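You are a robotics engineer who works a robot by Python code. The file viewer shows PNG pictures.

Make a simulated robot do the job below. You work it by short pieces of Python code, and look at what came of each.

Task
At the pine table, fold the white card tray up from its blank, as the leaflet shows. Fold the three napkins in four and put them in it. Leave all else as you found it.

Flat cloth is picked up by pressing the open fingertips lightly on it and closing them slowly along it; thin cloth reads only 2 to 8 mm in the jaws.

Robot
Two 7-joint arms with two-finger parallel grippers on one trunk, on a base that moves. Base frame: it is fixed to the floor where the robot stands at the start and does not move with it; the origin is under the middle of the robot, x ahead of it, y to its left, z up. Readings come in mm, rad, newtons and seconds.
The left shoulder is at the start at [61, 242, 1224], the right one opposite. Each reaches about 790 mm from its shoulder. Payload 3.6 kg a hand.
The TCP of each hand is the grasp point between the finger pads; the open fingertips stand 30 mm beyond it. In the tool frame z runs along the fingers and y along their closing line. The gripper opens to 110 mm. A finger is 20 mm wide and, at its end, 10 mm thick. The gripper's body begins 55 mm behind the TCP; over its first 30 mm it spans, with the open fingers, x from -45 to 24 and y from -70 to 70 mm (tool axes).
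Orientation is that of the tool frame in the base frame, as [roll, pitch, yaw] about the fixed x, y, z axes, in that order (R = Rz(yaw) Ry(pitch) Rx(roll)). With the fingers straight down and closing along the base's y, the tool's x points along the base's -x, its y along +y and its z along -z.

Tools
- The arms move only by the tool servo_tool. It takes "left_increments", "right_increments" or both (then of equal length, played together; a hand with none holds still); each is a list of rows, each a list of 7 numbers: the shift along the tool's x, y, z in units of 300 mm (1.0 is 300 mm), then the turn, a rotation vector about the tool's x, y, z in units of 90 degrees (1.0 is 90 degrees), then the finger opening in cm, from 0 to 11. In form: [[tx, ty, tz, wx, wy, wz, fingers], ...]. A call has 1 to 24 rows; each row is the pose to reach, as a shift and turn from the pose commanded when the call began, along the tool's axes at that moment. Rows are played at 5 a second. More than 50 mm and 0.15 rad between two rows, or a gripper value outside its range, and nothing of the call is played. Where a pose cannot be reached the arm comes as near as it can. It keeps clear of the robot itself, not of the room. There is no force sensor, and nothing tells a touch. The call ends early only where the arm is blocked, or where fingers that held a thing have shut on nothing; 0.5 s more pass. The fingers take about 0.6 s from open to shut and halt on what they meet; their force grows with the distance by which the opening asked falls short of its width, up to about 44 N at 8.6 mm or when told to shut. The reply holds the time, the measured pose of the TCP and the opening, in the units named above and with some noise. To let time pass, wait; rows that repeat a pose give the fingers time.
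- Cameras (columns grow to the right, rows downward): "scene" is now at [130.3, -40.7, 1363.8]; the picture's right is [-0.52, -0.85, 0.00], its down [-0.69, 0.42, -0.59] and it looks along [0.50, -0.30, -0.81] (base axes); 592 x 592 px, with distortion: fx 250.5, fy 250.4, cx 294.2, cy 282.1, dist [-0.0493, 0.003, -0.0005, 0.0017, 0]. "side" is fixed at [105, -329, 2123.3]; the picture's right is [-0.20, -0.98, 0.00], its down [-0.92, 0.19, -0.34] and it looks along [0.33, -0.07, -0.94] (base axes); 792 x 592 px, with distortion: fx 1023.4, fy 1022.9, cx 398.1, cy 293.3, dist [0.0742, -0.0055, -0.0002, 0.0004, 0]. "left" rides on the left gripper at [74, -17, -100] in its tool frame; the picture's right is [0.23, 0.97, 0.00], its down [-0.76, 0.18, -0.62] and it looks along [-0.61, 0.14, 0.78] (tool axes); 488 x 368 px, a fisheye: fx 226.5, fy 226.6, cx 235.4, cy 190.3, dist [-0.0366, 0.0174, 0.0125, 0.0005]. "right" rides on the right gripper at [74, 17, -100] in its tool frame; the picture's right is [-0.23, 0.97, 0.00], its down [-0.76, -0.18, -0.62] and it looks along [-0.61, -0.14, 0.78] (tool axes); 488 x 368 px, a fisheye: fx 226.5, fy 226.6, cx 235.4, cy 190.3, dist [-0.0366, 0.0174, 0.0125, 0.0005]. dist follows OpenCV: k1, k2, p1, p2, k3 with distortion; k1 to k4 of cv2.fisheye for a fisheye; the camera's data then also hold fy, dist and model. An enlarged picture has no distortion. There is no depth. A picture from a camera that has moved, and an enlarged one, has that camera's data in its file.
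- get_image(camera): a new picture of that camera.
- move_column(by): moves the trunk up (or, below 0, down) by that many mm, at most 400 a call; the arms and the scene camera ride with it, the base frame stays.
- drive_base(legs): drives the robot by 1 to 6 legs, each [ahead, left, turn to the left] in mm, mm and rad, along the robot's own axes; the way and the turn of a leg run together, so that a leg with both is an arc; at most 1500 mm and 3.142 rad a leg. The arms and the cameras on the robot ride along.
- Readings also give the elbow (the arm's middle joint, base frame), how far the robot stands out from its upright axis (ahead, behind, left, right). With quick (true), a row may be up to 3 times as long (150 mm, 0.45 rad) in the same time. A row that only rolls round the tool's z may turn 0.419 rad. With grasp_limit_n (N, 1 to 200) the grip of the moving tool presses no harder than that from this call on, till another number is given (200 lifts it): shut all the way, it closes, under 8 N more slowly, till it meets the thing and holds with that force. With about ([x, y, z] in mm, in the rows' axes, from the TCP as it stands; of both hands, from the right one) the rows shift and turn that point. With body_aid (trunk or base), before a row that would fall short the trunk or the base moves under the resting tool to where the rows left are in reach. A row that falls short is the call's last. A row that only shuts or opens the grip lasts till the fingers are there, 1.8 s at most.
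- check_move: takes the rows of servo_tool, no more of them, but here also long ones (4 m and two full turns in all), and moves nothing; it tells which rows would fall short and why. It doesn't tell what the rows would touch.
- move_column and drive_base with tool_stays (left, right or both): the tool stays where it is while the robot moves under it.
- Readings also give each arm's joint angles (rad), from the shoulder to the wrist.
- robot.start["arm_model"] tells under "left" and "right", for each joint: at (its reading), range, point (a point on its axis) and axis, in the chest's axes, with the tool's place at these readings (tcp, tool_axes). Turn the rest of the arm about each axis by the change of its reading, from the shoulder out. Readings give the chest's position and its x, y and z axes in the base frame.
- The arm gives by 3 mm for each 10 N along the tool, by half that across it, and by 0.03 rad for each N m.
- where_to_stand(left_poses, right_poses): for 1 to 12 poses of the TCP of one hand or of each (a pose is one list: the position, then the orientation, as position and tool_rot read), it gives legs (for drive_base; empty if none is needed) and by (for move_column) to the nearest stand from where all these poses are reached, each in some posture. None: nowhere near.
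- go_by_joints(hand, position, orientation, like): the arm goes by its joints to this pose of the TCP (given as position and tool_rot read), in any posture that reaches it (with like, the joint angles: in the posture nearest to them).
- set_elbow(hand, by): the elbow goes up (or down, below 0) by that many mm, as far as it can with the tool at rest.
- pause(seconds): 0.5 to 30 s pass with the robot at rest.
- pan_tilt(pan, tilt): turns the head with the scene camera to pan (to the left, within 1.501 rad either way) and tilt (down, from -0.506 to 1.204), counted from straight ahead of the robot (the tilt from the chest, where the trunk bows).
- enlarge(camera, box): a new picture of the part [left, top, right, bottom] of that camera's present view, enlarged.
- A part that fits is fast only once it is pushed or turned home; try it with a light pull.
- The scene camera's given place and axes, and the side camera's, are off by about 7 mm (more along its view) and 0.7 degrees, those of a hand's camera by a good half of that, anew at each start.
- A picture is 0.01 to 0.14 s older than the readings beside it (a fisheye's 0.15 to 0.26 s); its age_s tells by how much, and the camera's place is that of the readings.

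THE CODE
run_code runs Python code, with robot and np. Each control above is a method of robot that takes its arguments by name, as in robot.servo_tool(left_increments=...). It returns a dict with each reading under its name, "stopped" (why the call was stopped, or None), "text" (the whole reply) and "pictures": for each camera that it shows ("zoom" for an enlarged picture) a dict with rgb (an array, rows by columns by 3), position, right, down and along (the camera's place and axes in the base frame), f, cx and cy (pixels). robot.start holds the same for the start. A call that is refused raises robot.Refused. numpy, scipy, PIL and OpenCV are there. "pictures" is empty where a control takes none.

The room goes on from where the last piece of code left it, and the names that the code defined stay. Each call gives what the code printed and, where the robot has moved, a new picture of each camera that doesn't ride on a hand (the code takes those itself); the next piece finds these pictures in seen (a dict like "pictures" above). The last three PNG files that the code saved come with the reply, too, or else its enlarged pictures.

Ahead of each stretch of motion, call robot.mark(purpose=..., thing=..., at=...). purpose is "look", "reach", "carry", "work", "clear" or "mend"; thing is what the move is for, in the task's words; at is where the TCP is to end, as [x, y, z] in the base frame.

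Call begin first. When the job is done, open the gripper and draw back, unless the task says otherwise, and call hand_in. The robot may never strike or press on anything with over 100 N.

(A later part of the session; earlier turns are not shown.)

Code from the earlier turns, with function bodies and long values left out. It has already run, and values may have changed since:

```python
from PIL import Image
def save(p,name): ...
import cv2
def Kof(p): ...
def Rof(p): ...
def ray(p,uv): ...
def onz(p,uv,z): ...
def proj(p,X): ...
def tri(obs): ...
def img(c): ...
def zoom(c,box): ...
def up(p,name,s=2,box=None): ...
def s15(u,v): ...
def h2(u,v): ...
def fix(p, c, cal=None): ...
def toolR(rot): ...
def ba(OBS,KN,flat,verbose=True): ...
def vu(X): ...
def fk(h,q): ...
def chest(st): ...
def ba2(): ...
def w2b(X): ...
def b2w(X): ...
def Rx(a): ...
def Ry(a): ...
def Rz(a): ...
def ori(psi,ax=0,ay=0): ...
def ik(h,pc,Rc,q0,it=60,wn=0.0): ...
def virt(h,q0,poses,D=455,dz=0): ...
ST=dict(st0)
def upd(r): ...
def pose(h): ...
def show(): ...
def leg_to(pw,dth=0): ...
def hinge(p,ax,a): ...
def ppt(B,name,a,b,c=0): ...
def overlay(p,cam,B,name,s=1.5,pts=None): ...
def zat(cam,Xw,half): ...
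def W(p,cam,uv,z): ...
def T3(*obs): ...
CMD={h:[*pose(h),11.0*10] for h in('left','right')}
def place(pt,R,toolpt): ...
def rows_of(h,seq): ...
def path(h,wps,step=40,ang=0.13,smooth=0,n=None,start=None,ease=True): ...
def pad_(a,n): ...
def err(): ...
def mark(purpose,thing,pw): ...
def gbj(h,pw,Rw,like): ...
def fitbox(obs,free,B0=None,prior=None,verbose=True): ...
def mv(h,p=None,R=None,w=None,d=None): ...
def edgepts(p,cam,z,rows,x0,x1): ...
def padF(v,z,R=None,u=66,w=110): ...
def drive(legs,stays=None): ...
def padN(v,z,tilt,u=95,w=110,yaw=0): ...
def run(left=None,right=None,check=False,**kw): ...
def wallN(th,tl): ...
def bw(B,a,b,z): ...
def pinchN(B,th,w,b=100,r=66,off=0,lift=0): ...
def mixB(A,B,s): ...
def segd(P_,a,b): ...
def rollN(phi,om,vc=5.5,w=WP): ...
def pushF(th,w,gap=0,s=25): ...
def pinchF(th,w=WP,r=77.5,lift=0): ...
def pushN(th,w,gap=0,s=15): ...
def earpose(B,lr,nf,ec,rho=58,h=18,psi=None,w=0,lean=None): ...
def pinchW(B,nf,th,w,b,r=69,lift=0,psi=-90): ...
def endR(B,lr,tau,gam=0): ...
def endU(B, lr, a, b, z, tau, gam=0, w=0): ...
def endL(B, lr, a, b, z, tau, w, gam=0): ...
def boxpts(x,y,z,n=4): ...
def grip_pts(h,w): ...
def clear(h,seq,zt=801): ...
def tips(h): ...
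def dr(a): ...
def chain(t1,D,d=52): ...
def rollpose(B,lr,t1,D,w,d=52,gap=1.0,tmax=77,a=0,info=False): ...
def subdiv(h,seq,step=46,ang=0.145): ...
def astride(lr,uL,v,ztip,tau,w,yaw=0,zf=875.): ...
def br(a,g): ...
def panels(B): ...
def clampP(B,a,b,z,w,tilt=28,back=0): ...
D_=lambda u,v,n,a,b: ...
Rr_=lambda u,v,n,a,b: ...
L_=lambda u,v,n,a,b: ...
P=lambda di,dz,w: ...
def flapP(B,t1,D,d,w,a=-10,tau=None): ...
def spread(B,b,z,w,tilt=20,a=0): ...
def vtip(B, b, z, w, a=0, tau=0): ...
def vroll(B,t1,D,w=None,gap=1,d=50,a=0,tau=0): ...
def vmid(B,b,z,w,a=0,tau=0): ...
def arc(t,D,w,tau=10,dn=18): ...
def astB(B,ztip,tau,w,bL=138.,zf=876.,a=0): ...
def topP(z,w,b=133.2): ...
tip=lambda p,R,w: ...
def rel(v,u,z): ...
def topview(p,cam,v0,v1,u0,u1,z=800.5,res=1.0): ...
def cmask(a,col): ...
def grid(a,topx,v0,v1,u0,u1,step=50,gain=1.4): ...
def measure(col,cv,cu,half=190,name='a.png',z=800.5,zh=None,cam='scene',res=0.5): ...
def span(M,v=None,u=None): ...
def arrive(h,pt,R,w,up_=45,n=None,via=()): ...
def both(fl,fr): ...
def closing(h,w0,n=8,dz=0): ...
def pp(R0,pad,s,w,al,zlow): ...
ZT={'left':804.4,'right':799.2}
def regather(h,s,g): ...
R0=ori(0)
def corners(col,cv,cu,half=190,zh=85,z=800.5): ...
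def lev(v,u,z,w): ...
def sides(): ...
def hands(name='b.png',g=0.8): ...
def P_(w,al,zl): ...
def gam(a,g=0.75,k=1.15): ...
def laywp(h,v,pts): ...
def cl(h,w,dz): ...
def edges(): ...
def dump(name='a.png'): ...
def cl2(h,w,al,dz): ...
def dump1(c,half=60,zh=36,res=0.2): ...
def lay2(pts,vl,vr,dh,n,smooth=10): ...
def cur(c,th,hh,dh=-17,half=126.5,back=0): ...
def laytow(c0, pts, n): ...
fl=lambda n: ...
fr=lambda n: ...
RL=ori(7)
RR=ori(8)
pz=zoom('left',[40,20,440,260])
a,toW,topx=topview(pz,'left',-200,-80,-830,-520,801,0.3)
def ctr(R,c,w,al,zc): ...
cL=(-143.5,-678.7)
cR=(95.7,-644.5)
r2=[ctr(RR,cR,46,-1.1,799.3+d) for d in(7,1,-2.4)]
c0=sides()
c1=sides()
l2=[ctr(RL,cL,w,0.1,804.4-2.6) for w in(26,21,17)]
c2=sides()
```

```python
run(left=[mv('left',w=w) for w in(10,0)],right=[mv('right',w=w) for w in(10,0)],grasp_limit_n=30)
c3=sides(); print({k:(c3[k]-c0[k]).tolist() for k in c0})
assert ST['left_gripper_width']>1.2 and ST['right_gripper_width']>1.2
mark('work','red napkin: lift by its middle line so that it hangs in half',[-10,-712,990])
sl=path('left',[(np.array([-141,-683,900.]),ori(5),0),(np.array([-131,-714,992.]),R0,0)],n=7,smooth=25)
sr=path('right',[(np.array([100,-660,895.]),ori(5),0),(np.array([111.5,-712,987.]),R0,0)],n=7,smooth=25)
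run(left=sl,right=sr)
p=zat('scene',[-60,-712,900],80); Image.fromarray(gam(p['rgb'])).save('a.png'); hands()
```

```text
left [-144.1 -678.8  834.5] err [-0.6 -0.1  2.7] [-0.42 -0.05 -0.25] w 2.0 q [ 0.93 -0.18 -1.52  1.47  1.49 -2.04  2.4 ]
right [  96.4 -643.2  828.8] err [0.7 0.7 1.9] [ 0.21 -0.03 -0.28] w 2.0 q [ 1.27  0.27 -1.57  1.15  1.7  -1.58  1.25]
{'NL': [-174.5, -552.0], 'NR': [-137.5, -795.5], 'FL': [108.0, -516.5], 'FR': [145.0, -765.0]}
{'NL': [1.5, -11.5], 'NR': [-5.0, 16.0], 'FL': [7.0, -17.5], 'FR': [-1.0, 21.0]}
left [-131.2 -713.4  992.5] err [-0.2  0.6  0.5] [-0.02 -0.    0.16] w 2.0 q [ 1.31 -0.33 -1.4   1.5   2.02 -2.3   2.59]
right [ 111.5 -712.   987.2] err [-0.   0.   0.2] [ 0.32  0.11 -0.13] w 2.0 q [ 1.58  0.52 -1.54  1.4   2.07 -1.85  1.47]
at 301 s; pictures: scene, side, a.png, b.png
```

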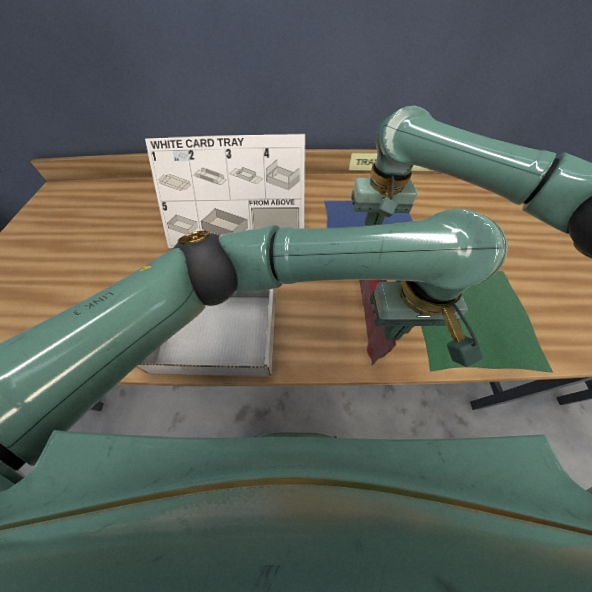

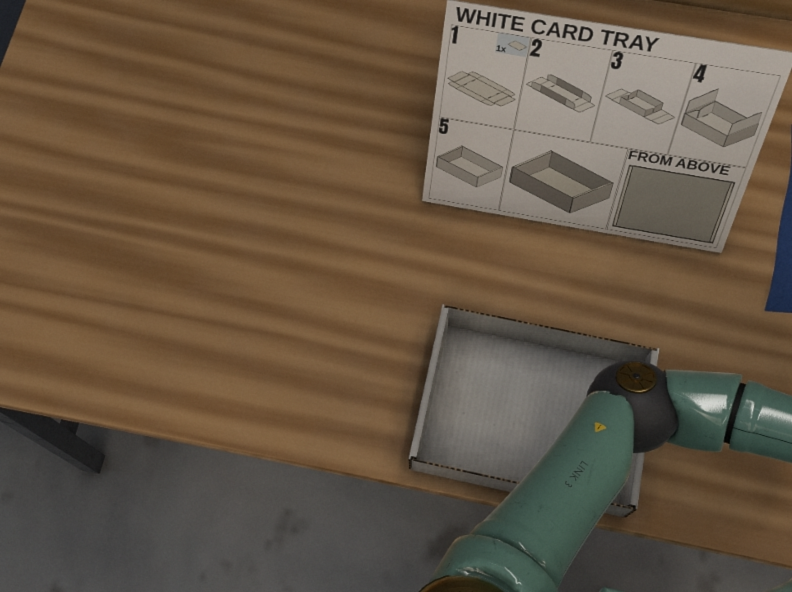

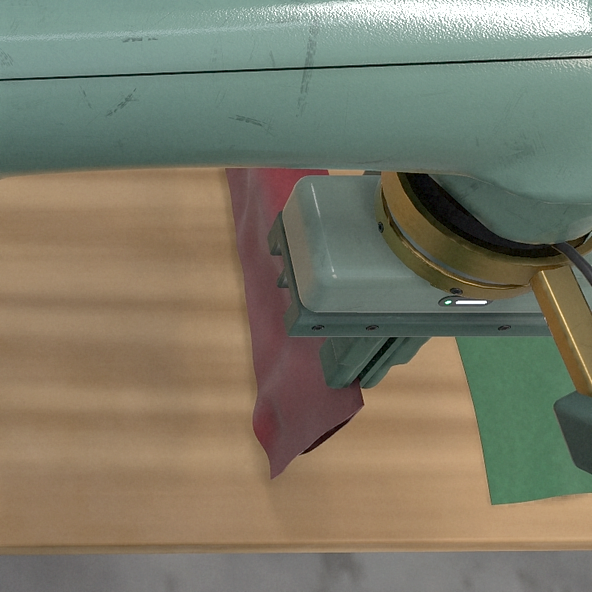

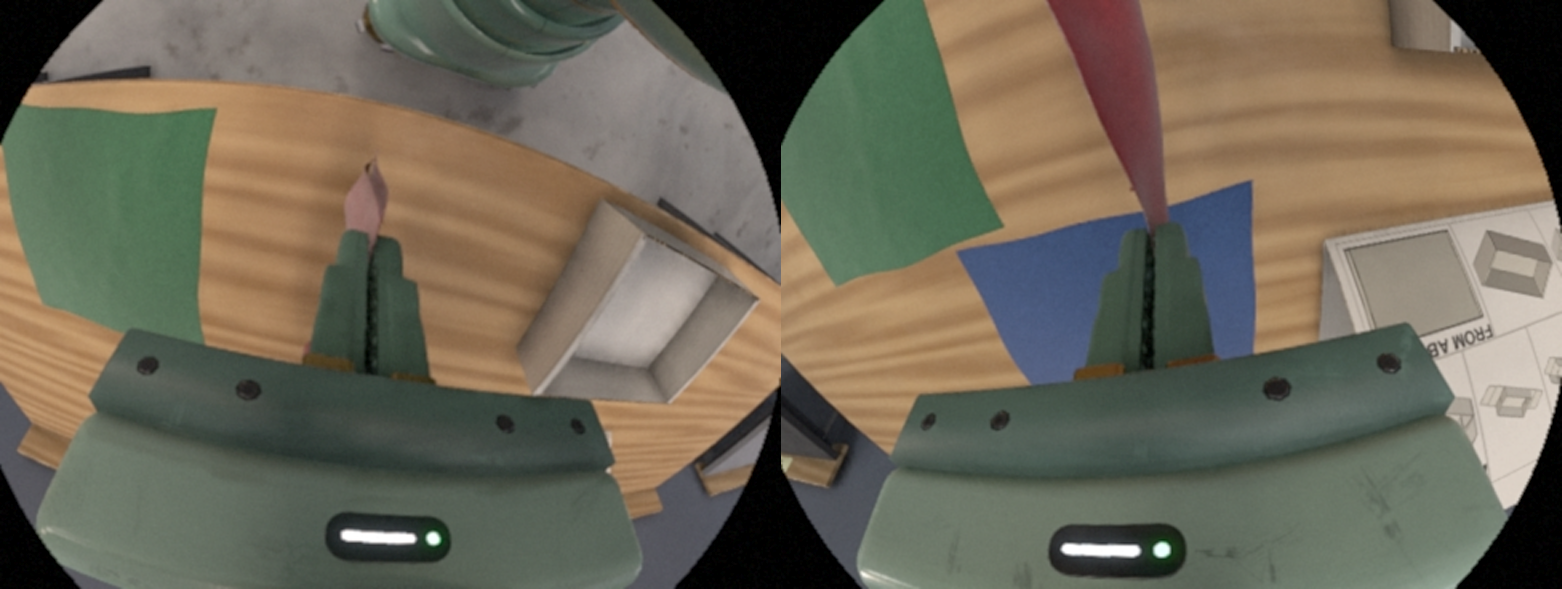

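```python
mark('work','red napkin: lay the doubled cloth down flat',[-10,-558,836])
pts=[(-713,140),(-690,118),(-580,14),(-558,5)]
sl=path('left',laywp('left',-131,pts),n=11,smooth=8); sr=path('right',[(p+[0,2,0],R,w) for p,R,w in laywp('right',111.5,pts)],n=11,smooth=8)
run(left=sl,right=sr)
M=measure('red',-10,-640,half=190,name='a.png'); hands()
p=zat('side',[-10,-600,805],150); Image.fromarray(gam(p['rgb'])).save('c.png')
```

```text
left [-131.1 -557.5  839.9] err [-0.1  0.5  0.5] [-0.21 -0.11  0.22] w 2.0 q [ 0.93  0.2  -1.48  1.88  1.55 -2.1   2.31]
right [ 111.4 -555.4  834. ] err [-0.1  0.6 -0.2] [ 0.21 -0.29  0.16] w 2.0 q [ 1.3  -0.02 -1.58  0.81  1.74 -1.55  1.33]
red area 21216 centre [  11.2 -641.9] {'NL': [-151.0, -589.0], 'NR': [-149.0, -677.0], 'FL': [127.5, -572.0], 'FR': [138.0, -682.5]}
at 304 s; pictures: scene, side, a.png, b.png, c.png
```

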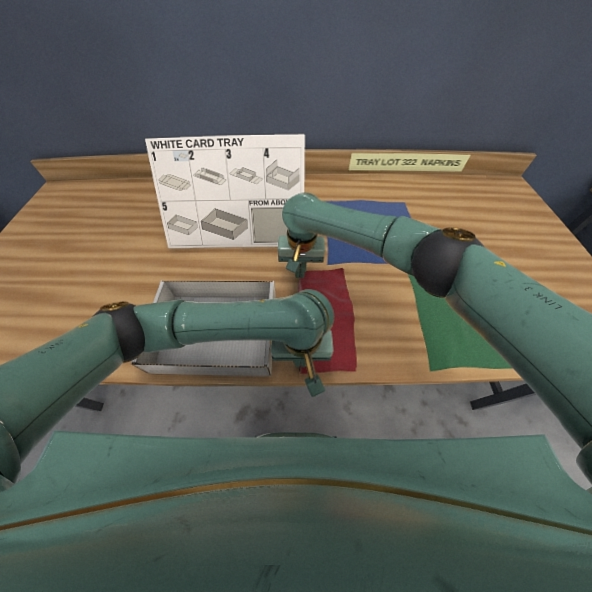

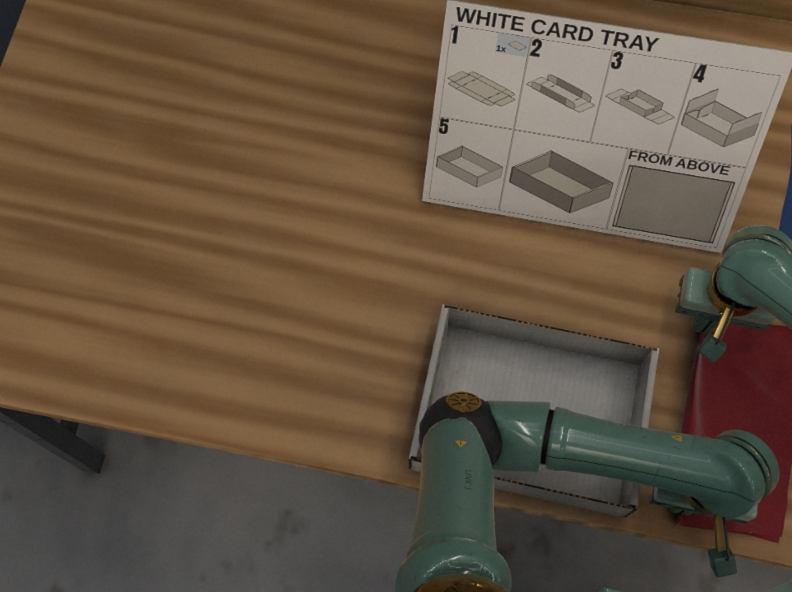

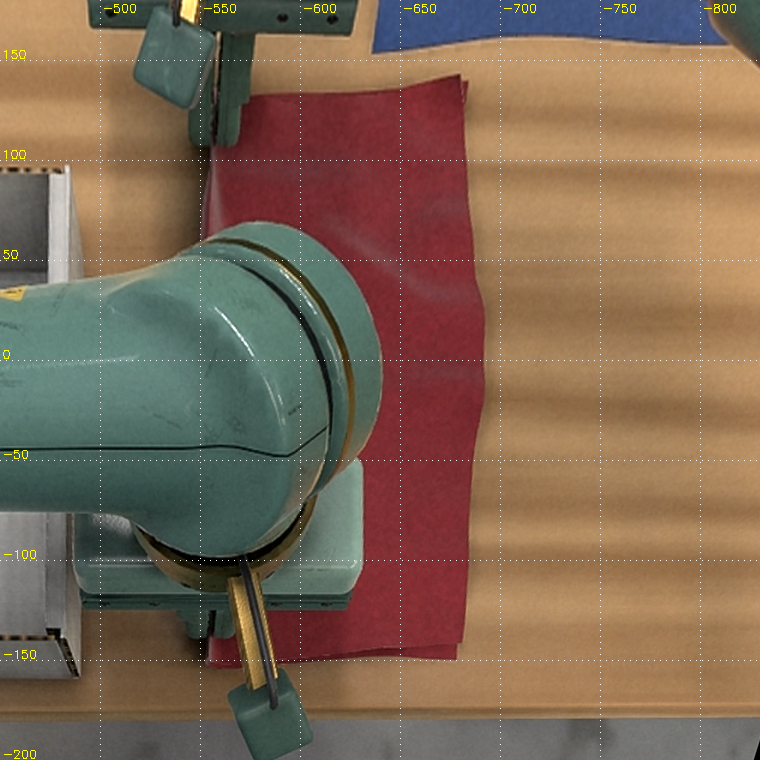

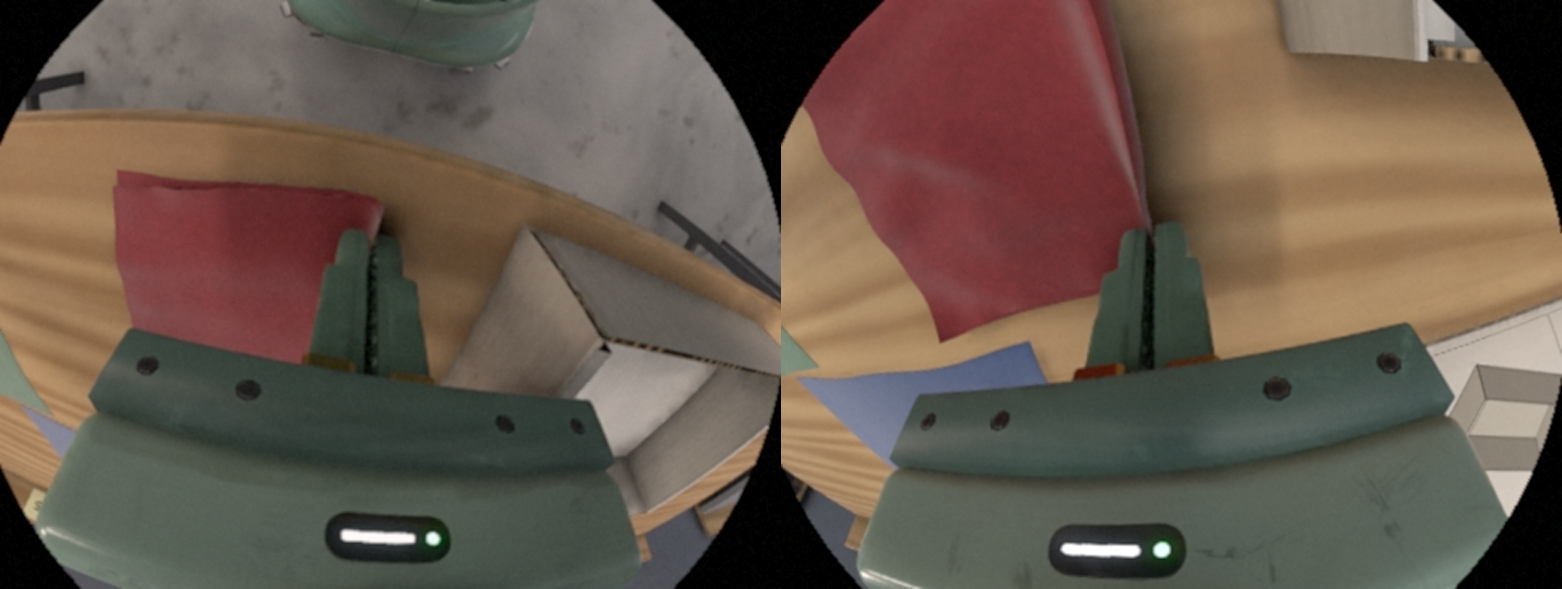

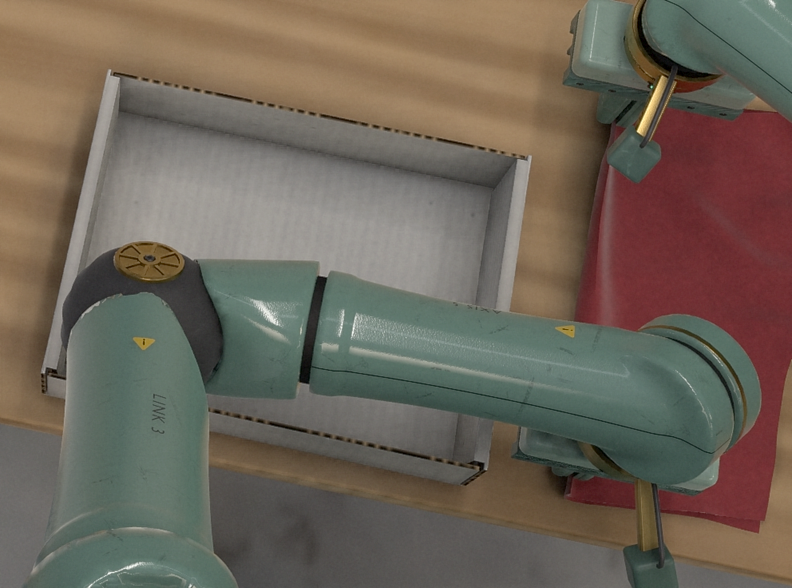

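```python
def sweep(h,dirn,over=1.0):
    """let go of a standing ridge and tip it over along dirn (unit, in the table's plane)"""
    p,R,_=CMD[h]; d=np.r_[dirn,0.]; z0=ZT[h]+30+over
    return [(np.r_[(p+d*a)[:2],z0+hh],R,w) for a,hh,w in[(6,5,14),(13,8,14),(20,5,14),(24,-0.3,14)]]
mark('work','red napkin: let go and smooth the fold flat',[-10,-533,833])
run(left=sweep('left',[0,1]),right=sweep('right',[0,1]))
mark('reach','red napkin: the middle of the strip, for the second fold',[-10,-615,852])
RL=ori(-90,-10); RR=ori(90,10)
fl=lambda n:path('left',[(np.array([-129,-538,868.]),ori(-12),20),(np.array([-105,-548,876.]),ori(-80,-7),50),tip([-10,-562,804.4+24],RL,50)],n=n,smooth=20)
fr=lambda n:path('right',[(np.array([109,-545,863.]),ori(12),20),(np.array([85,-674,870.]),ori(80,7),50),tip([-12,-668,799.2+24],RR,50)],n=n,smooth=20)
l2,r2=both(fl,fr); print(len(l2))
run(left=l2,right=r2)
M=measure('red',-10,-640,half=190,name='a.png'); hands()
p=zat('side',[-10,-600,805],150); Image.fromarray(gam(p['rgb'])).save('c.png')
```

```text
left [-131.4 -533.1  835.4] err [-0.4  0.9  0.3] [-0.21 -0.11  0.22] w 13.9 q [ 0.92  0.28 -1.48  1.93  1.53 -2.08  2.28]
right [ 111.7 -532.4  831.3] err [ 0.2 -0.4  1.4] [0.09 0.11 0.16] w 14.2 q [ 1.29 -0.14 -1.57  0.65  1.74 -1.55  1.27]
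15
left [ -10.  -556.   858.3] err [-0.   0.8  0.4] [ 0.03 -0.2  -0.22] w 50.2 q [ 0.95  0.21 -1.2   1.59  1.52 -1.9   0.22]
right [ -12.3 -671.8  852.4] err [-0.3  1.4 -0.3] [-0.03 -0.2   0.03] w 50.2 q [ 1.14  0.66 -1.48  1.82  1.61 -1.52  0.02]
red area 31694 centre [ -24.7 -619.4] {'NL': [-151.0, -539.0], 'NR': [-149.0, -677.0], 'FL': [131.5, -579.0], 'FR': [138.0, -682.5]}
at 309 s; pictures: scene, side, a.png, b.png, c.png
```

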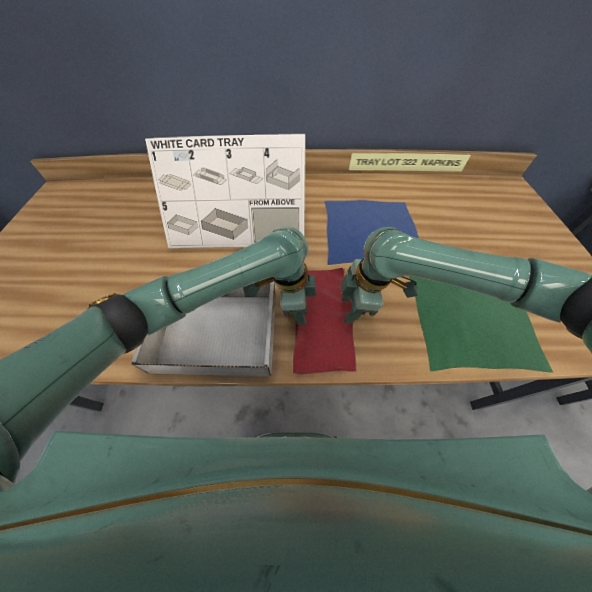

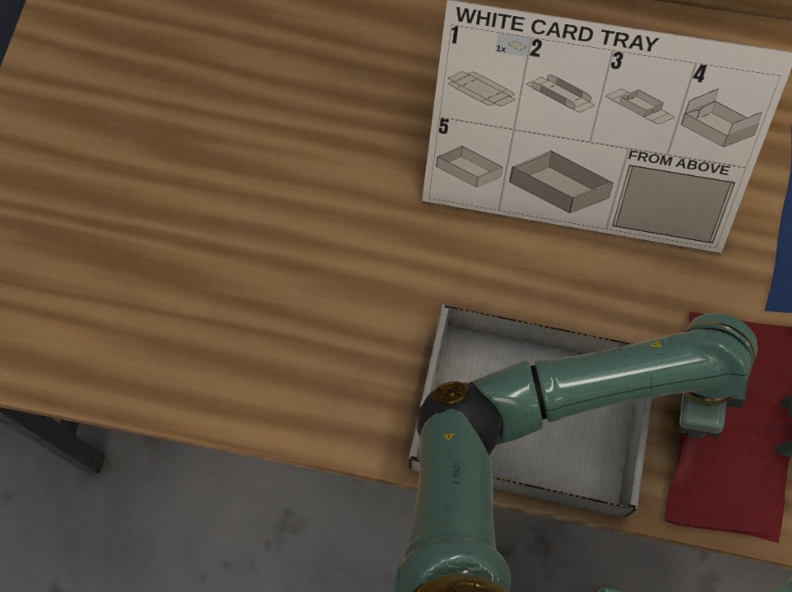

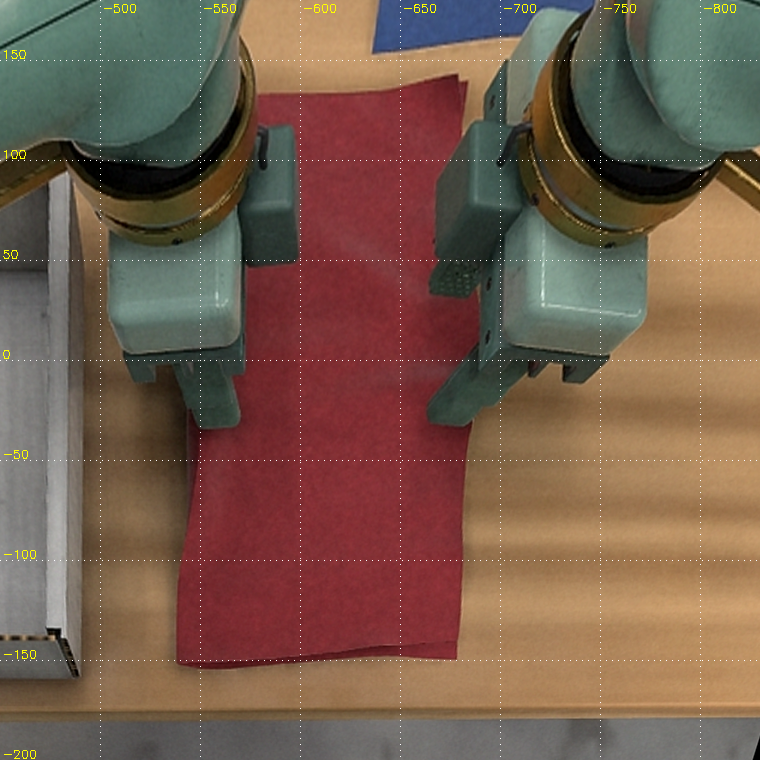

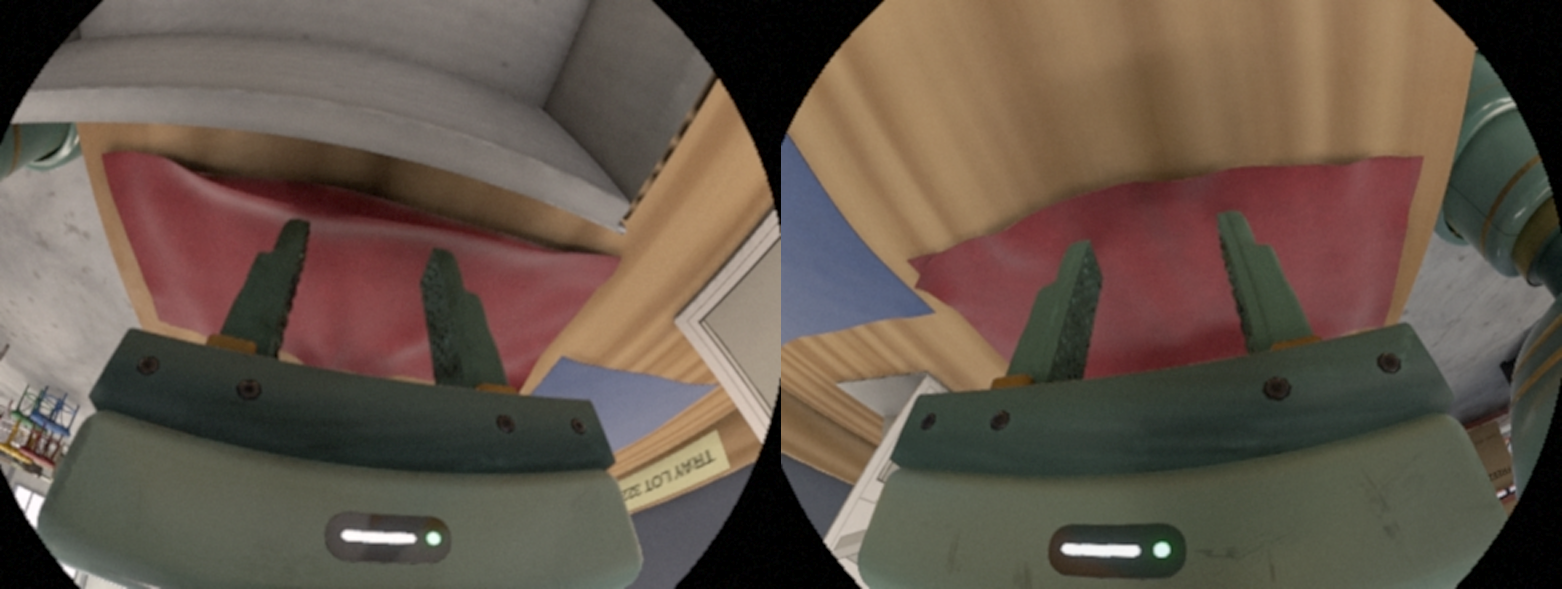

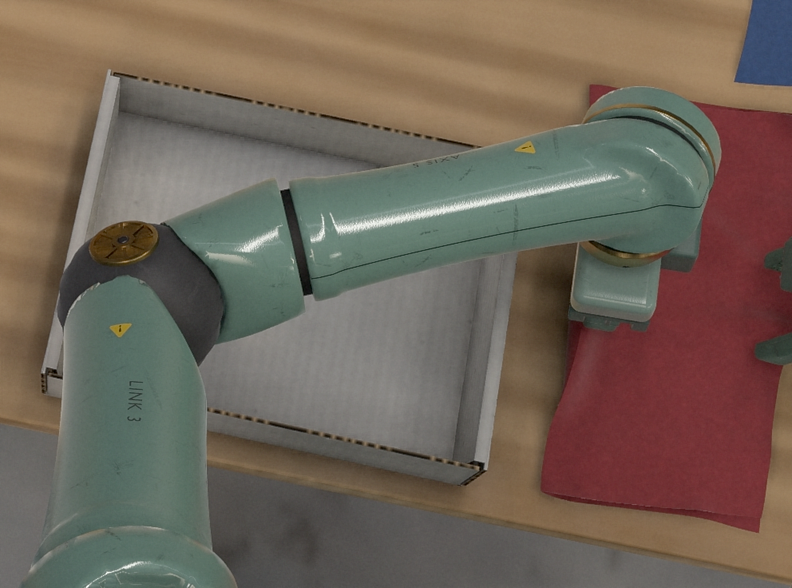

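```python
mark('work','red napkin: pinch up the middle of the strip',[-8,-614,832])
cL=(-9.5,-564); cR=(-6.7,-664)
l2=[ctr(RL,(cL[0],u),50,0.1,807+d) for u,d in[(-568,14),(-567,6),(-565,1),(-564,-2.6)]]
r2=[ctr(RR,cR,50,-0.6,801.1+d) for d in(14,6,1,-2.6)]
run(left=l2,right=r2,grasp_limit_n=7.5)
def ends(col,us,cv=-10,cu=-615,zh=75,vr=(-200,153)):
    """near and far edge of the strip at the given u's"""
    p=zat('scene',[cv,cu,801],zh); a,toW,topx=topview(p,'scene',cv-190,cv+190,cu-120,cu+120,801.5,0.5)
    hsv=cv2.cvtColor(cv2.GaussianBlur(a,(3,3),0),cv2.COLOR_RGB2HSV).astype(int); H,S_=hsv[...,0]*2,hsv[...,1]
    m={'red':((H>325)|(H<8))&(S_>80),'green':(H>105)&(H<152)&(S_>70),'blue':(H>205)&(H<245)&(S_>80)}[col]
    m=cv2.morphologyEx(m.astype(np.uint8),cv2.MORPH_OPEN,np.ones((3,3),np.uint8)); ys,xs=np.nonzero(m); P=toW(xs,ys)
    P=P[(P[:,0]>vr[0])&(P[:,0]<vr[1])]
    return np.array([[np.percentile(q,0.2),np.percentile(q,99.8)] for q in(P[np.abs(P[:,1]-u)<2.5][:,0] for u in us)]).round(1)
us=(-555,-590,-660); e0=ends('red',us); print(e0.tolist())
run(left=[mv('left',w=w) for w in(45,40,36)],right=[mv('right',w=w) for w in(45,40,36)])
e1=ends('red',us); print((e1-e0).round(1).tolist()); hands()
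M=measure('red',-10,-640,half=190,name='a.png')
```

```text
left [  -9.4 -559.4  836.4] err [ 0.2 -0.6  2.5] [-0.08 -0.27 -0.07] w 50.2 q [ 0.91  0.19 -1.21  1.53  1.44 -1.83  0.16]
right [  -7.  -669.   829.6] err [0.1 0.2 1.6] [0.08 0.   0.02] w 50.2 q [ 1.1   0.63 -1.48  1.74  1.56 -1.48 -0.03]
[[-151.0, -45.0], [-148.0, 127.5], [-148.0, 140.5]]
left [  -9.4 -558.8  836.4] err [ 0.1 -0.   2.5] [-0.31 -0.1   0.19] w 35.6 q [ 0.91  0.2  -1.2   1.54  1.45 -1.83  0.16]
right [  -7.  -668.4  829.4] err [0.  0.8 1.4] [0.2  0.28 0.13] w 35.3 q [ 1.1   0.63 -1.48  1.74  1.57 -1.48 -0.03]
[[5.5, 7.0], [4.5, -1.5], [5.0, 0.5]]
red area 28581 centre [ -25.1 -614.8] {'NL': [-142.0, -534.5], 'NR': [-143.0, -671.5], 'FL': [126.0, -577.0], 'FR': [138.5, -671.0]}
at 311 s; pictures: scene, side, b.png, a.png
```

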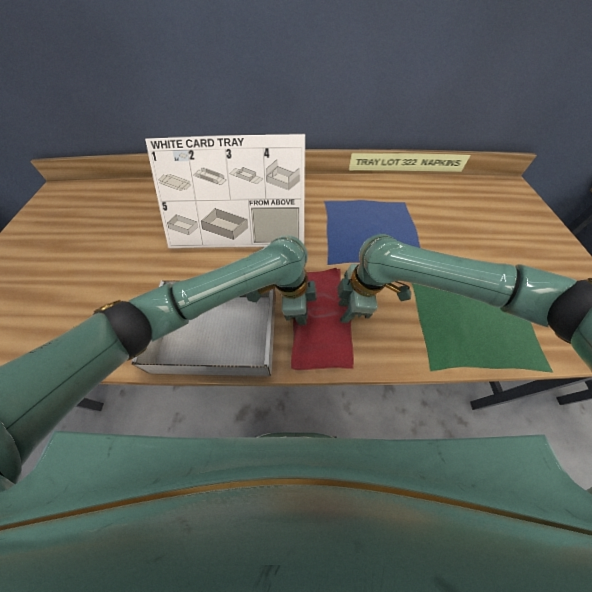

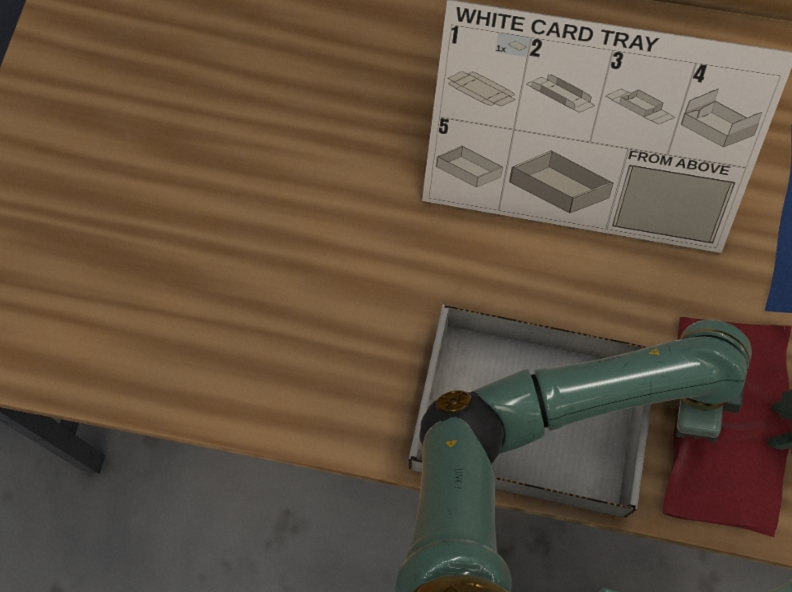

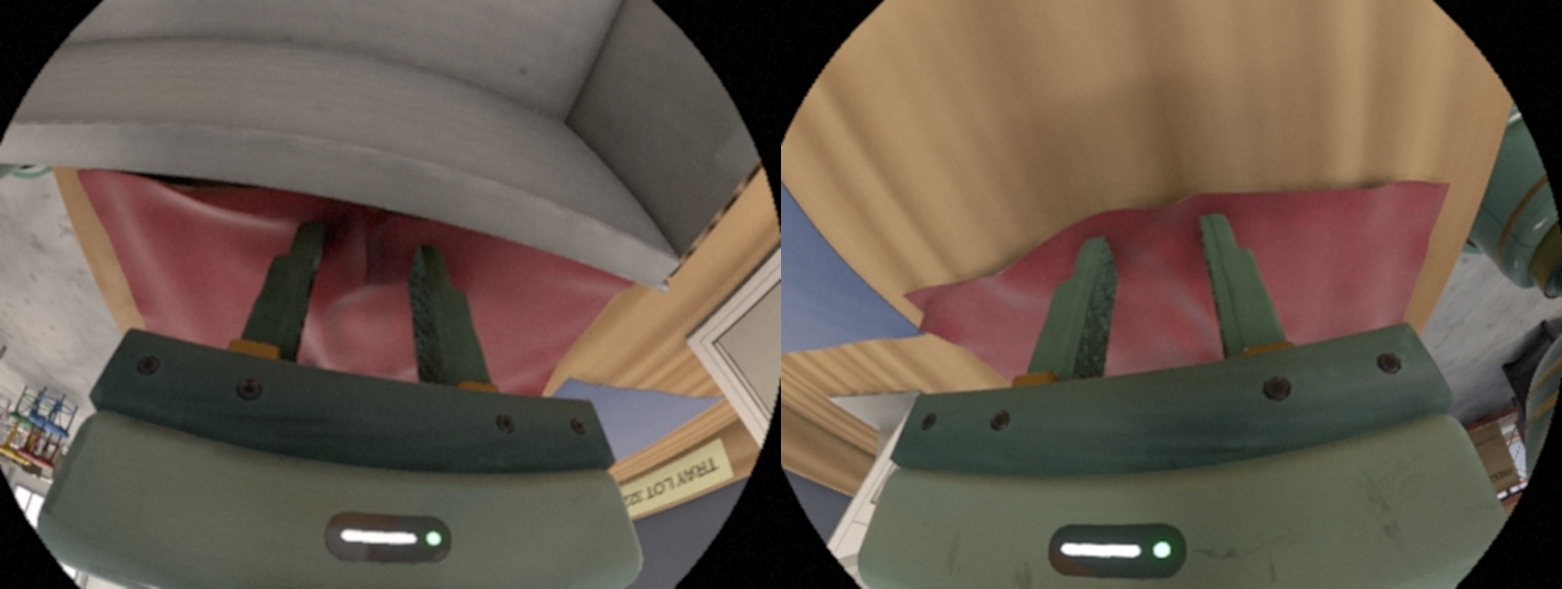

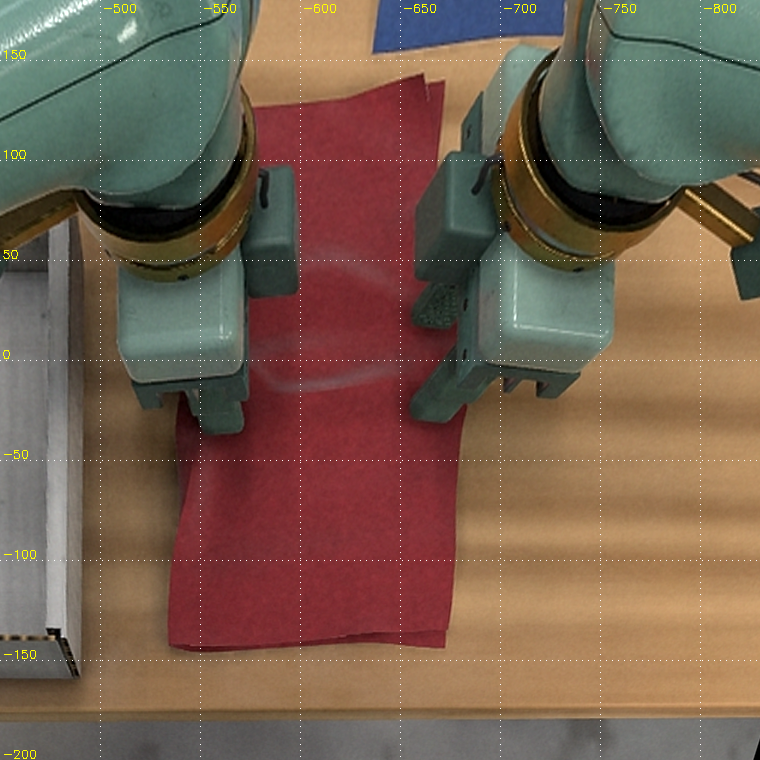

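```python
def sidecorner():
    p=zat('side',[120,-560,803],40); a,toW,topx=topview(p,'side',80,160,-620,-500,802,0.25)
    hsv=cv2.cvtColor(cv2.GaussianBlur(a,(5,5),0),cv2.COLOR_RGB2HSV).astype(int); H,S_=hsv[...,0]*2,hsv[...,1]
    m=cv2.morphologyEx((((H>325)|(H<8))&(S_>80)).astype(np.uint8),cv2.MORPH_OPEN,np.ones((5,5),np.uint8)); ys,xs=np.nonzero(m); P=toW(xs,ys); return P[np.argmax(P@[1,0.6])]
s1=sidecorner()
l2=[ctr(RL,cL,w,-0.1,807-3.0) for w in(32,27,23)]; r2=[ctr(RR,cR,w,0.3,801.1-3.6) for w in(32,27,23)]
run(left=l2,right=r2)
e2=ends('red',us); print((e2-e1).round(1).tolist(),s1,sidecorner()); hands()
M=measure('red',-10,-640,half=190,name='a.png')
```

```text
left [  -9.1 -558.8  836.4] err [ 0.3 -0.   2.9] [-0.08 -0.36  0.2 ] w 20.8 q [ 0.92  0.19 -1.21  1.53  1.45 -1.83  0.17]
right [  -5.8 -667.8  829.2] err [0.7 1.4 2.2] [-0.2   0.07  0.02] w 23.1 q [ 1.11  0.62 -1.48  1.73  1.58 -1.49 -0.03]
[[2.0, 7.5], [3.0, -4.0], [6.5, -4.5]] [ 119.   -528.75] [ 112.5 -526. ]
red area 27328 centre [ -25.2 -616.1] {'NL': [-139.0, -540.5], 'NR': [-137.0, -676.5], 'FL': [122.0, -579.5], 'FR': [136.5, -667.5]}
at 313 s; pictures: scene, side, b.png, a.png
```

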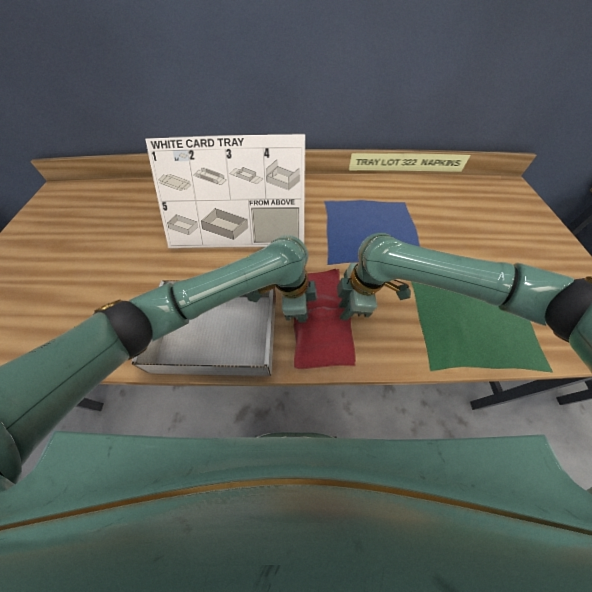

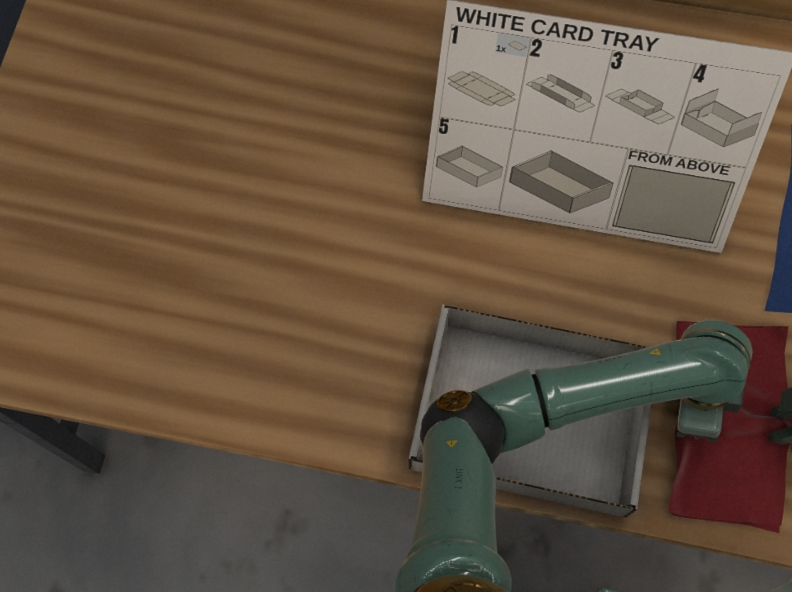

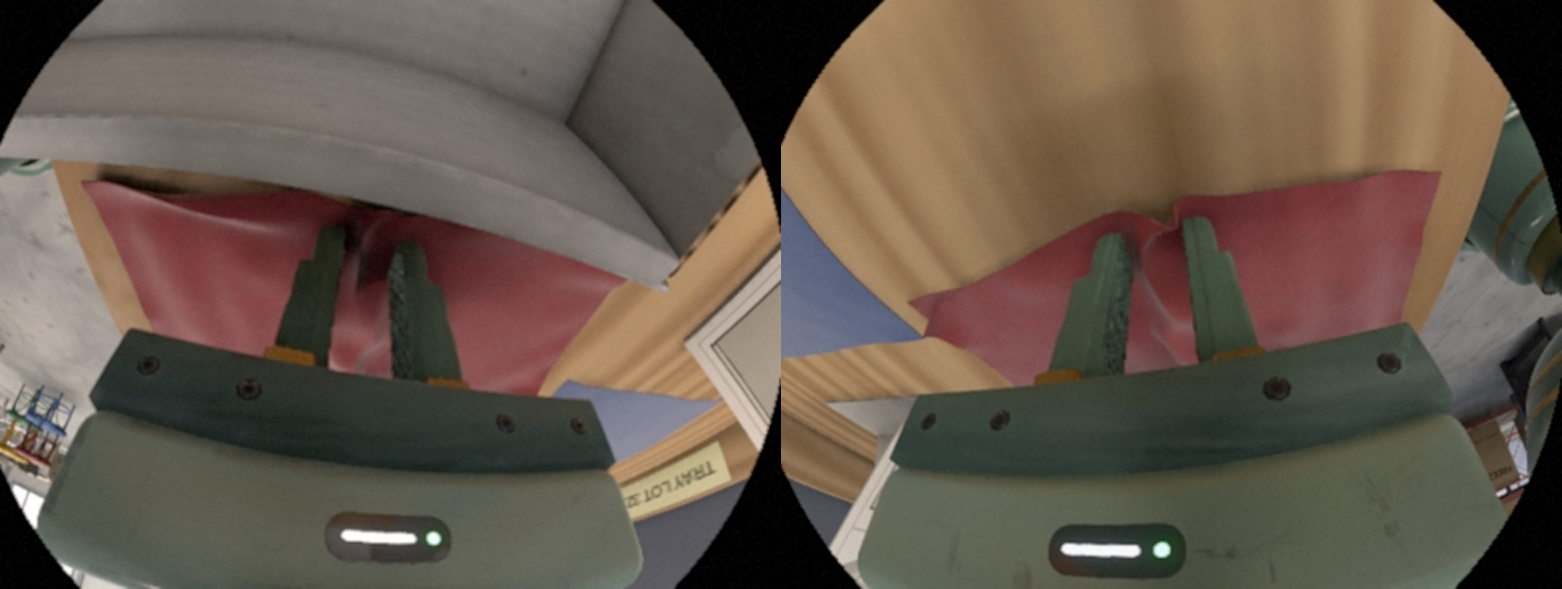

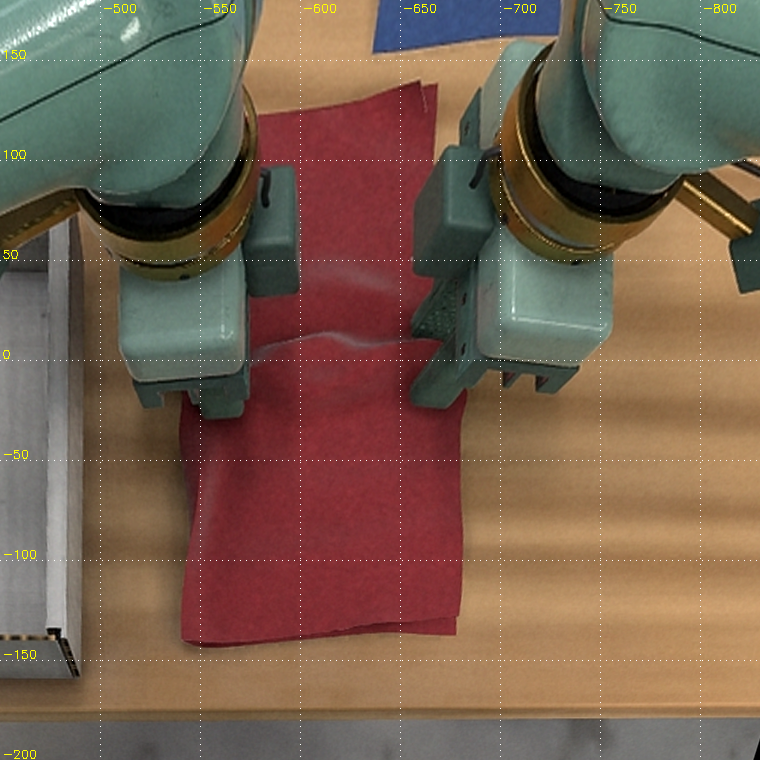

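```python
l2=[ctr(RL,cL,w,0.1,807-3.0) for w in(17,10,0)]; r2=[ctr(RR,cR,w,0.5,801.1-3.6) for w in(17,10,0)]
run(left=l2,right=r2,grasp_limit_n=30)
e3=ends('red',us); print((e3-e0).round(1).tolist(),sidecorner()); hands()
M=measure('red',-10,-640,half=190,name='a.png')
```

```text
left [  -9.7 -559.1  836.5] err [-0.2 -0.3  3. ] [-0.2   0.01  0.17] w 1.7 q [ 0.91  0.19 -1.2   1.53  1.45 -1.83  0.16]
right [  -5.7 -667.9  829.1] err [0.8 1.3 2.1] [ 0.03 -0.18 -0.1 ] w 2.0 q [ 1.11  0.62 -1.48  1.73  1.58 -1.48 -0.04]
[[97.0, 23.0], [15.5, -13.0], [11.0, -14.5]] [ 109.75 -530.75]
red area 24480 centre [ -20.  -626.3] {'NL': [-133.0, -591.5], 'NR': [-137.0, -677.0], 'FL': [115.0, -580.5], 'FR': [127.0, -673.0]}
at 315 s; pictures: scene, side, b.png, a.png
```

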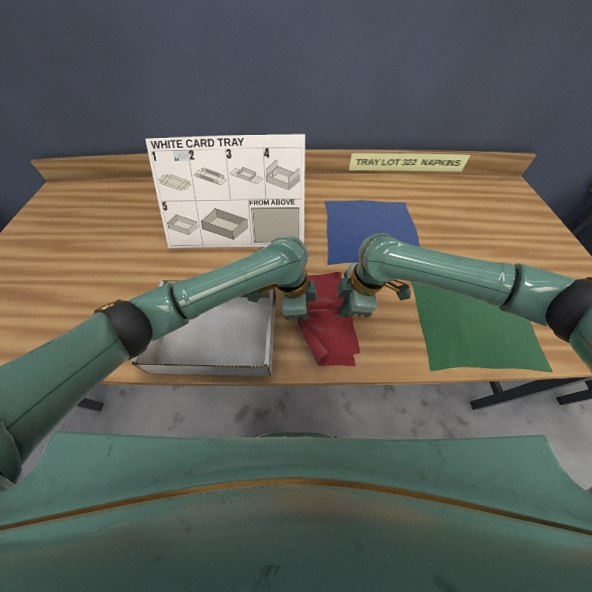

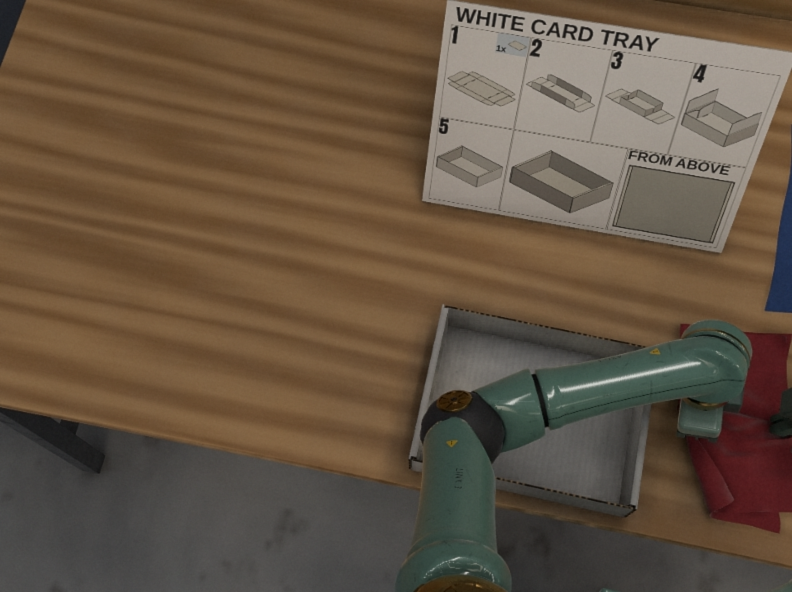

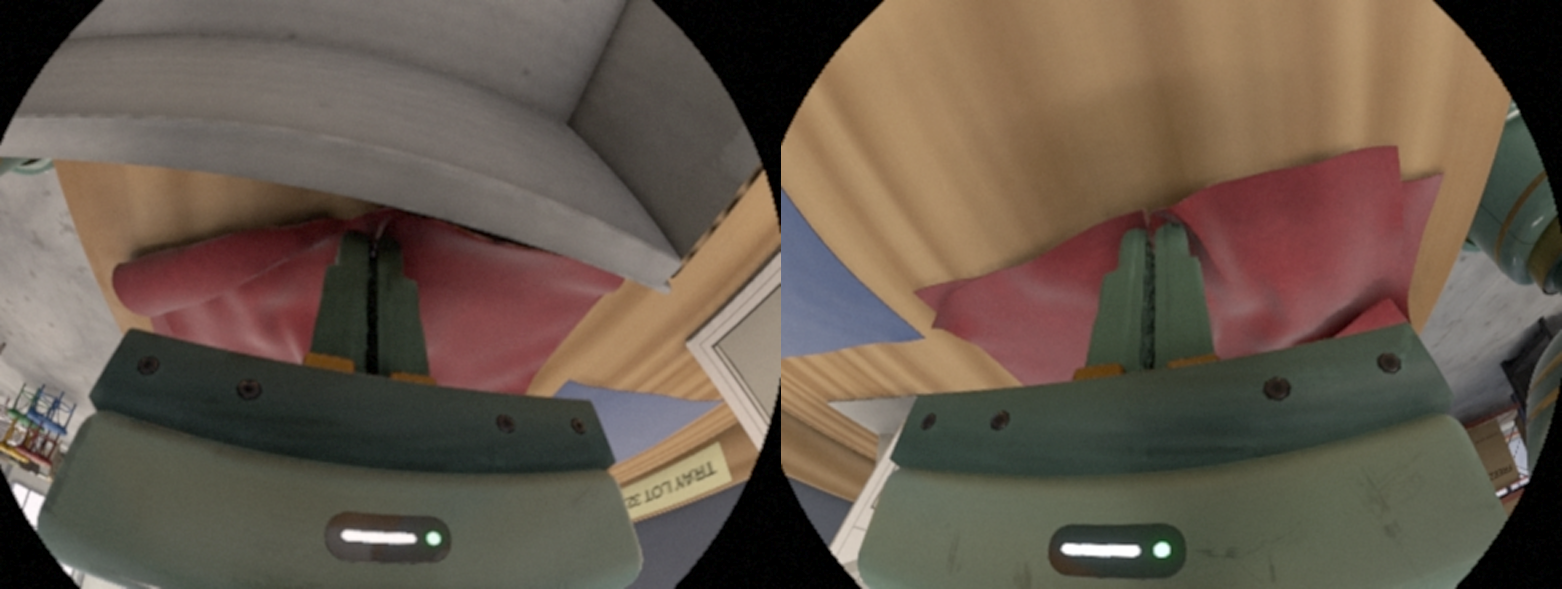

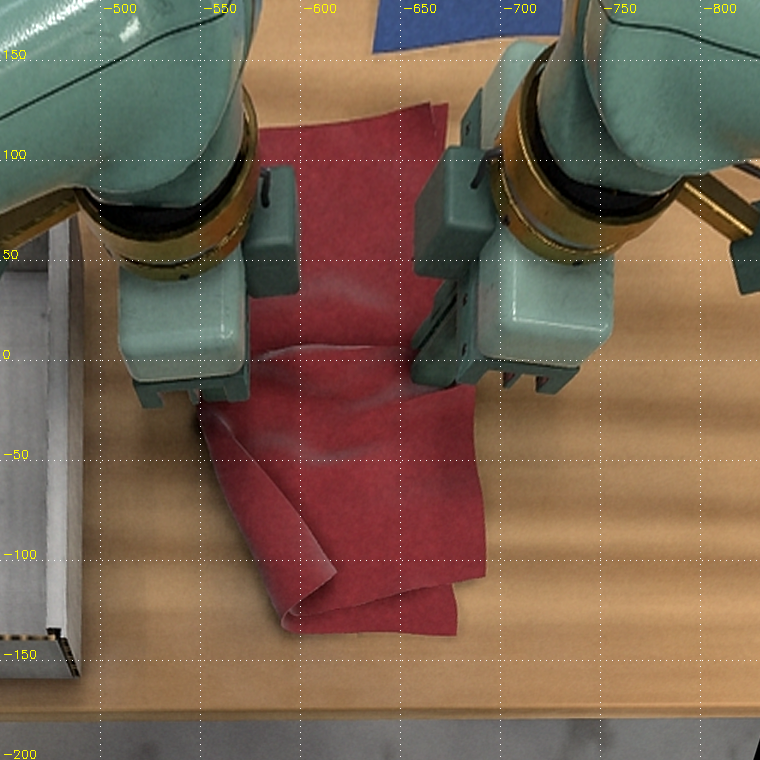

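```python
mark('work','red napkin: lift the strip by its middle',[-8,-614,895])
l2=[mv('left',d=[0,0,h]) for h in(12,32,52,65)]; r2=[mv('right',d=[0,0,h]) for h in(12,32,52,65)]
run(left=l2,right=r2)
p=zat('scene',[-20,-615,830],50); Image.fromarray(gam(p['rgb'])).save('a.png'); hands()
```

```text
left [  -9.7 -558.7  898.8] err [-0.1  0.1  0.3] [-0.08  0.08  0.21] w 1.7 q [ 1.02  0.21 -1.18  1.65  1.64 -1.99  0.33]
right [  -6.1 -668.6  891.9] err [ 0.3  0.6 -0.1] [-0.09 -0.01 -0.19] w 2.0 q [ 1.23  0.66 -1.46  1.85  1.73 -1.6   0.08]
at 317 s; pictures: scene, side, a.png, b.png
```

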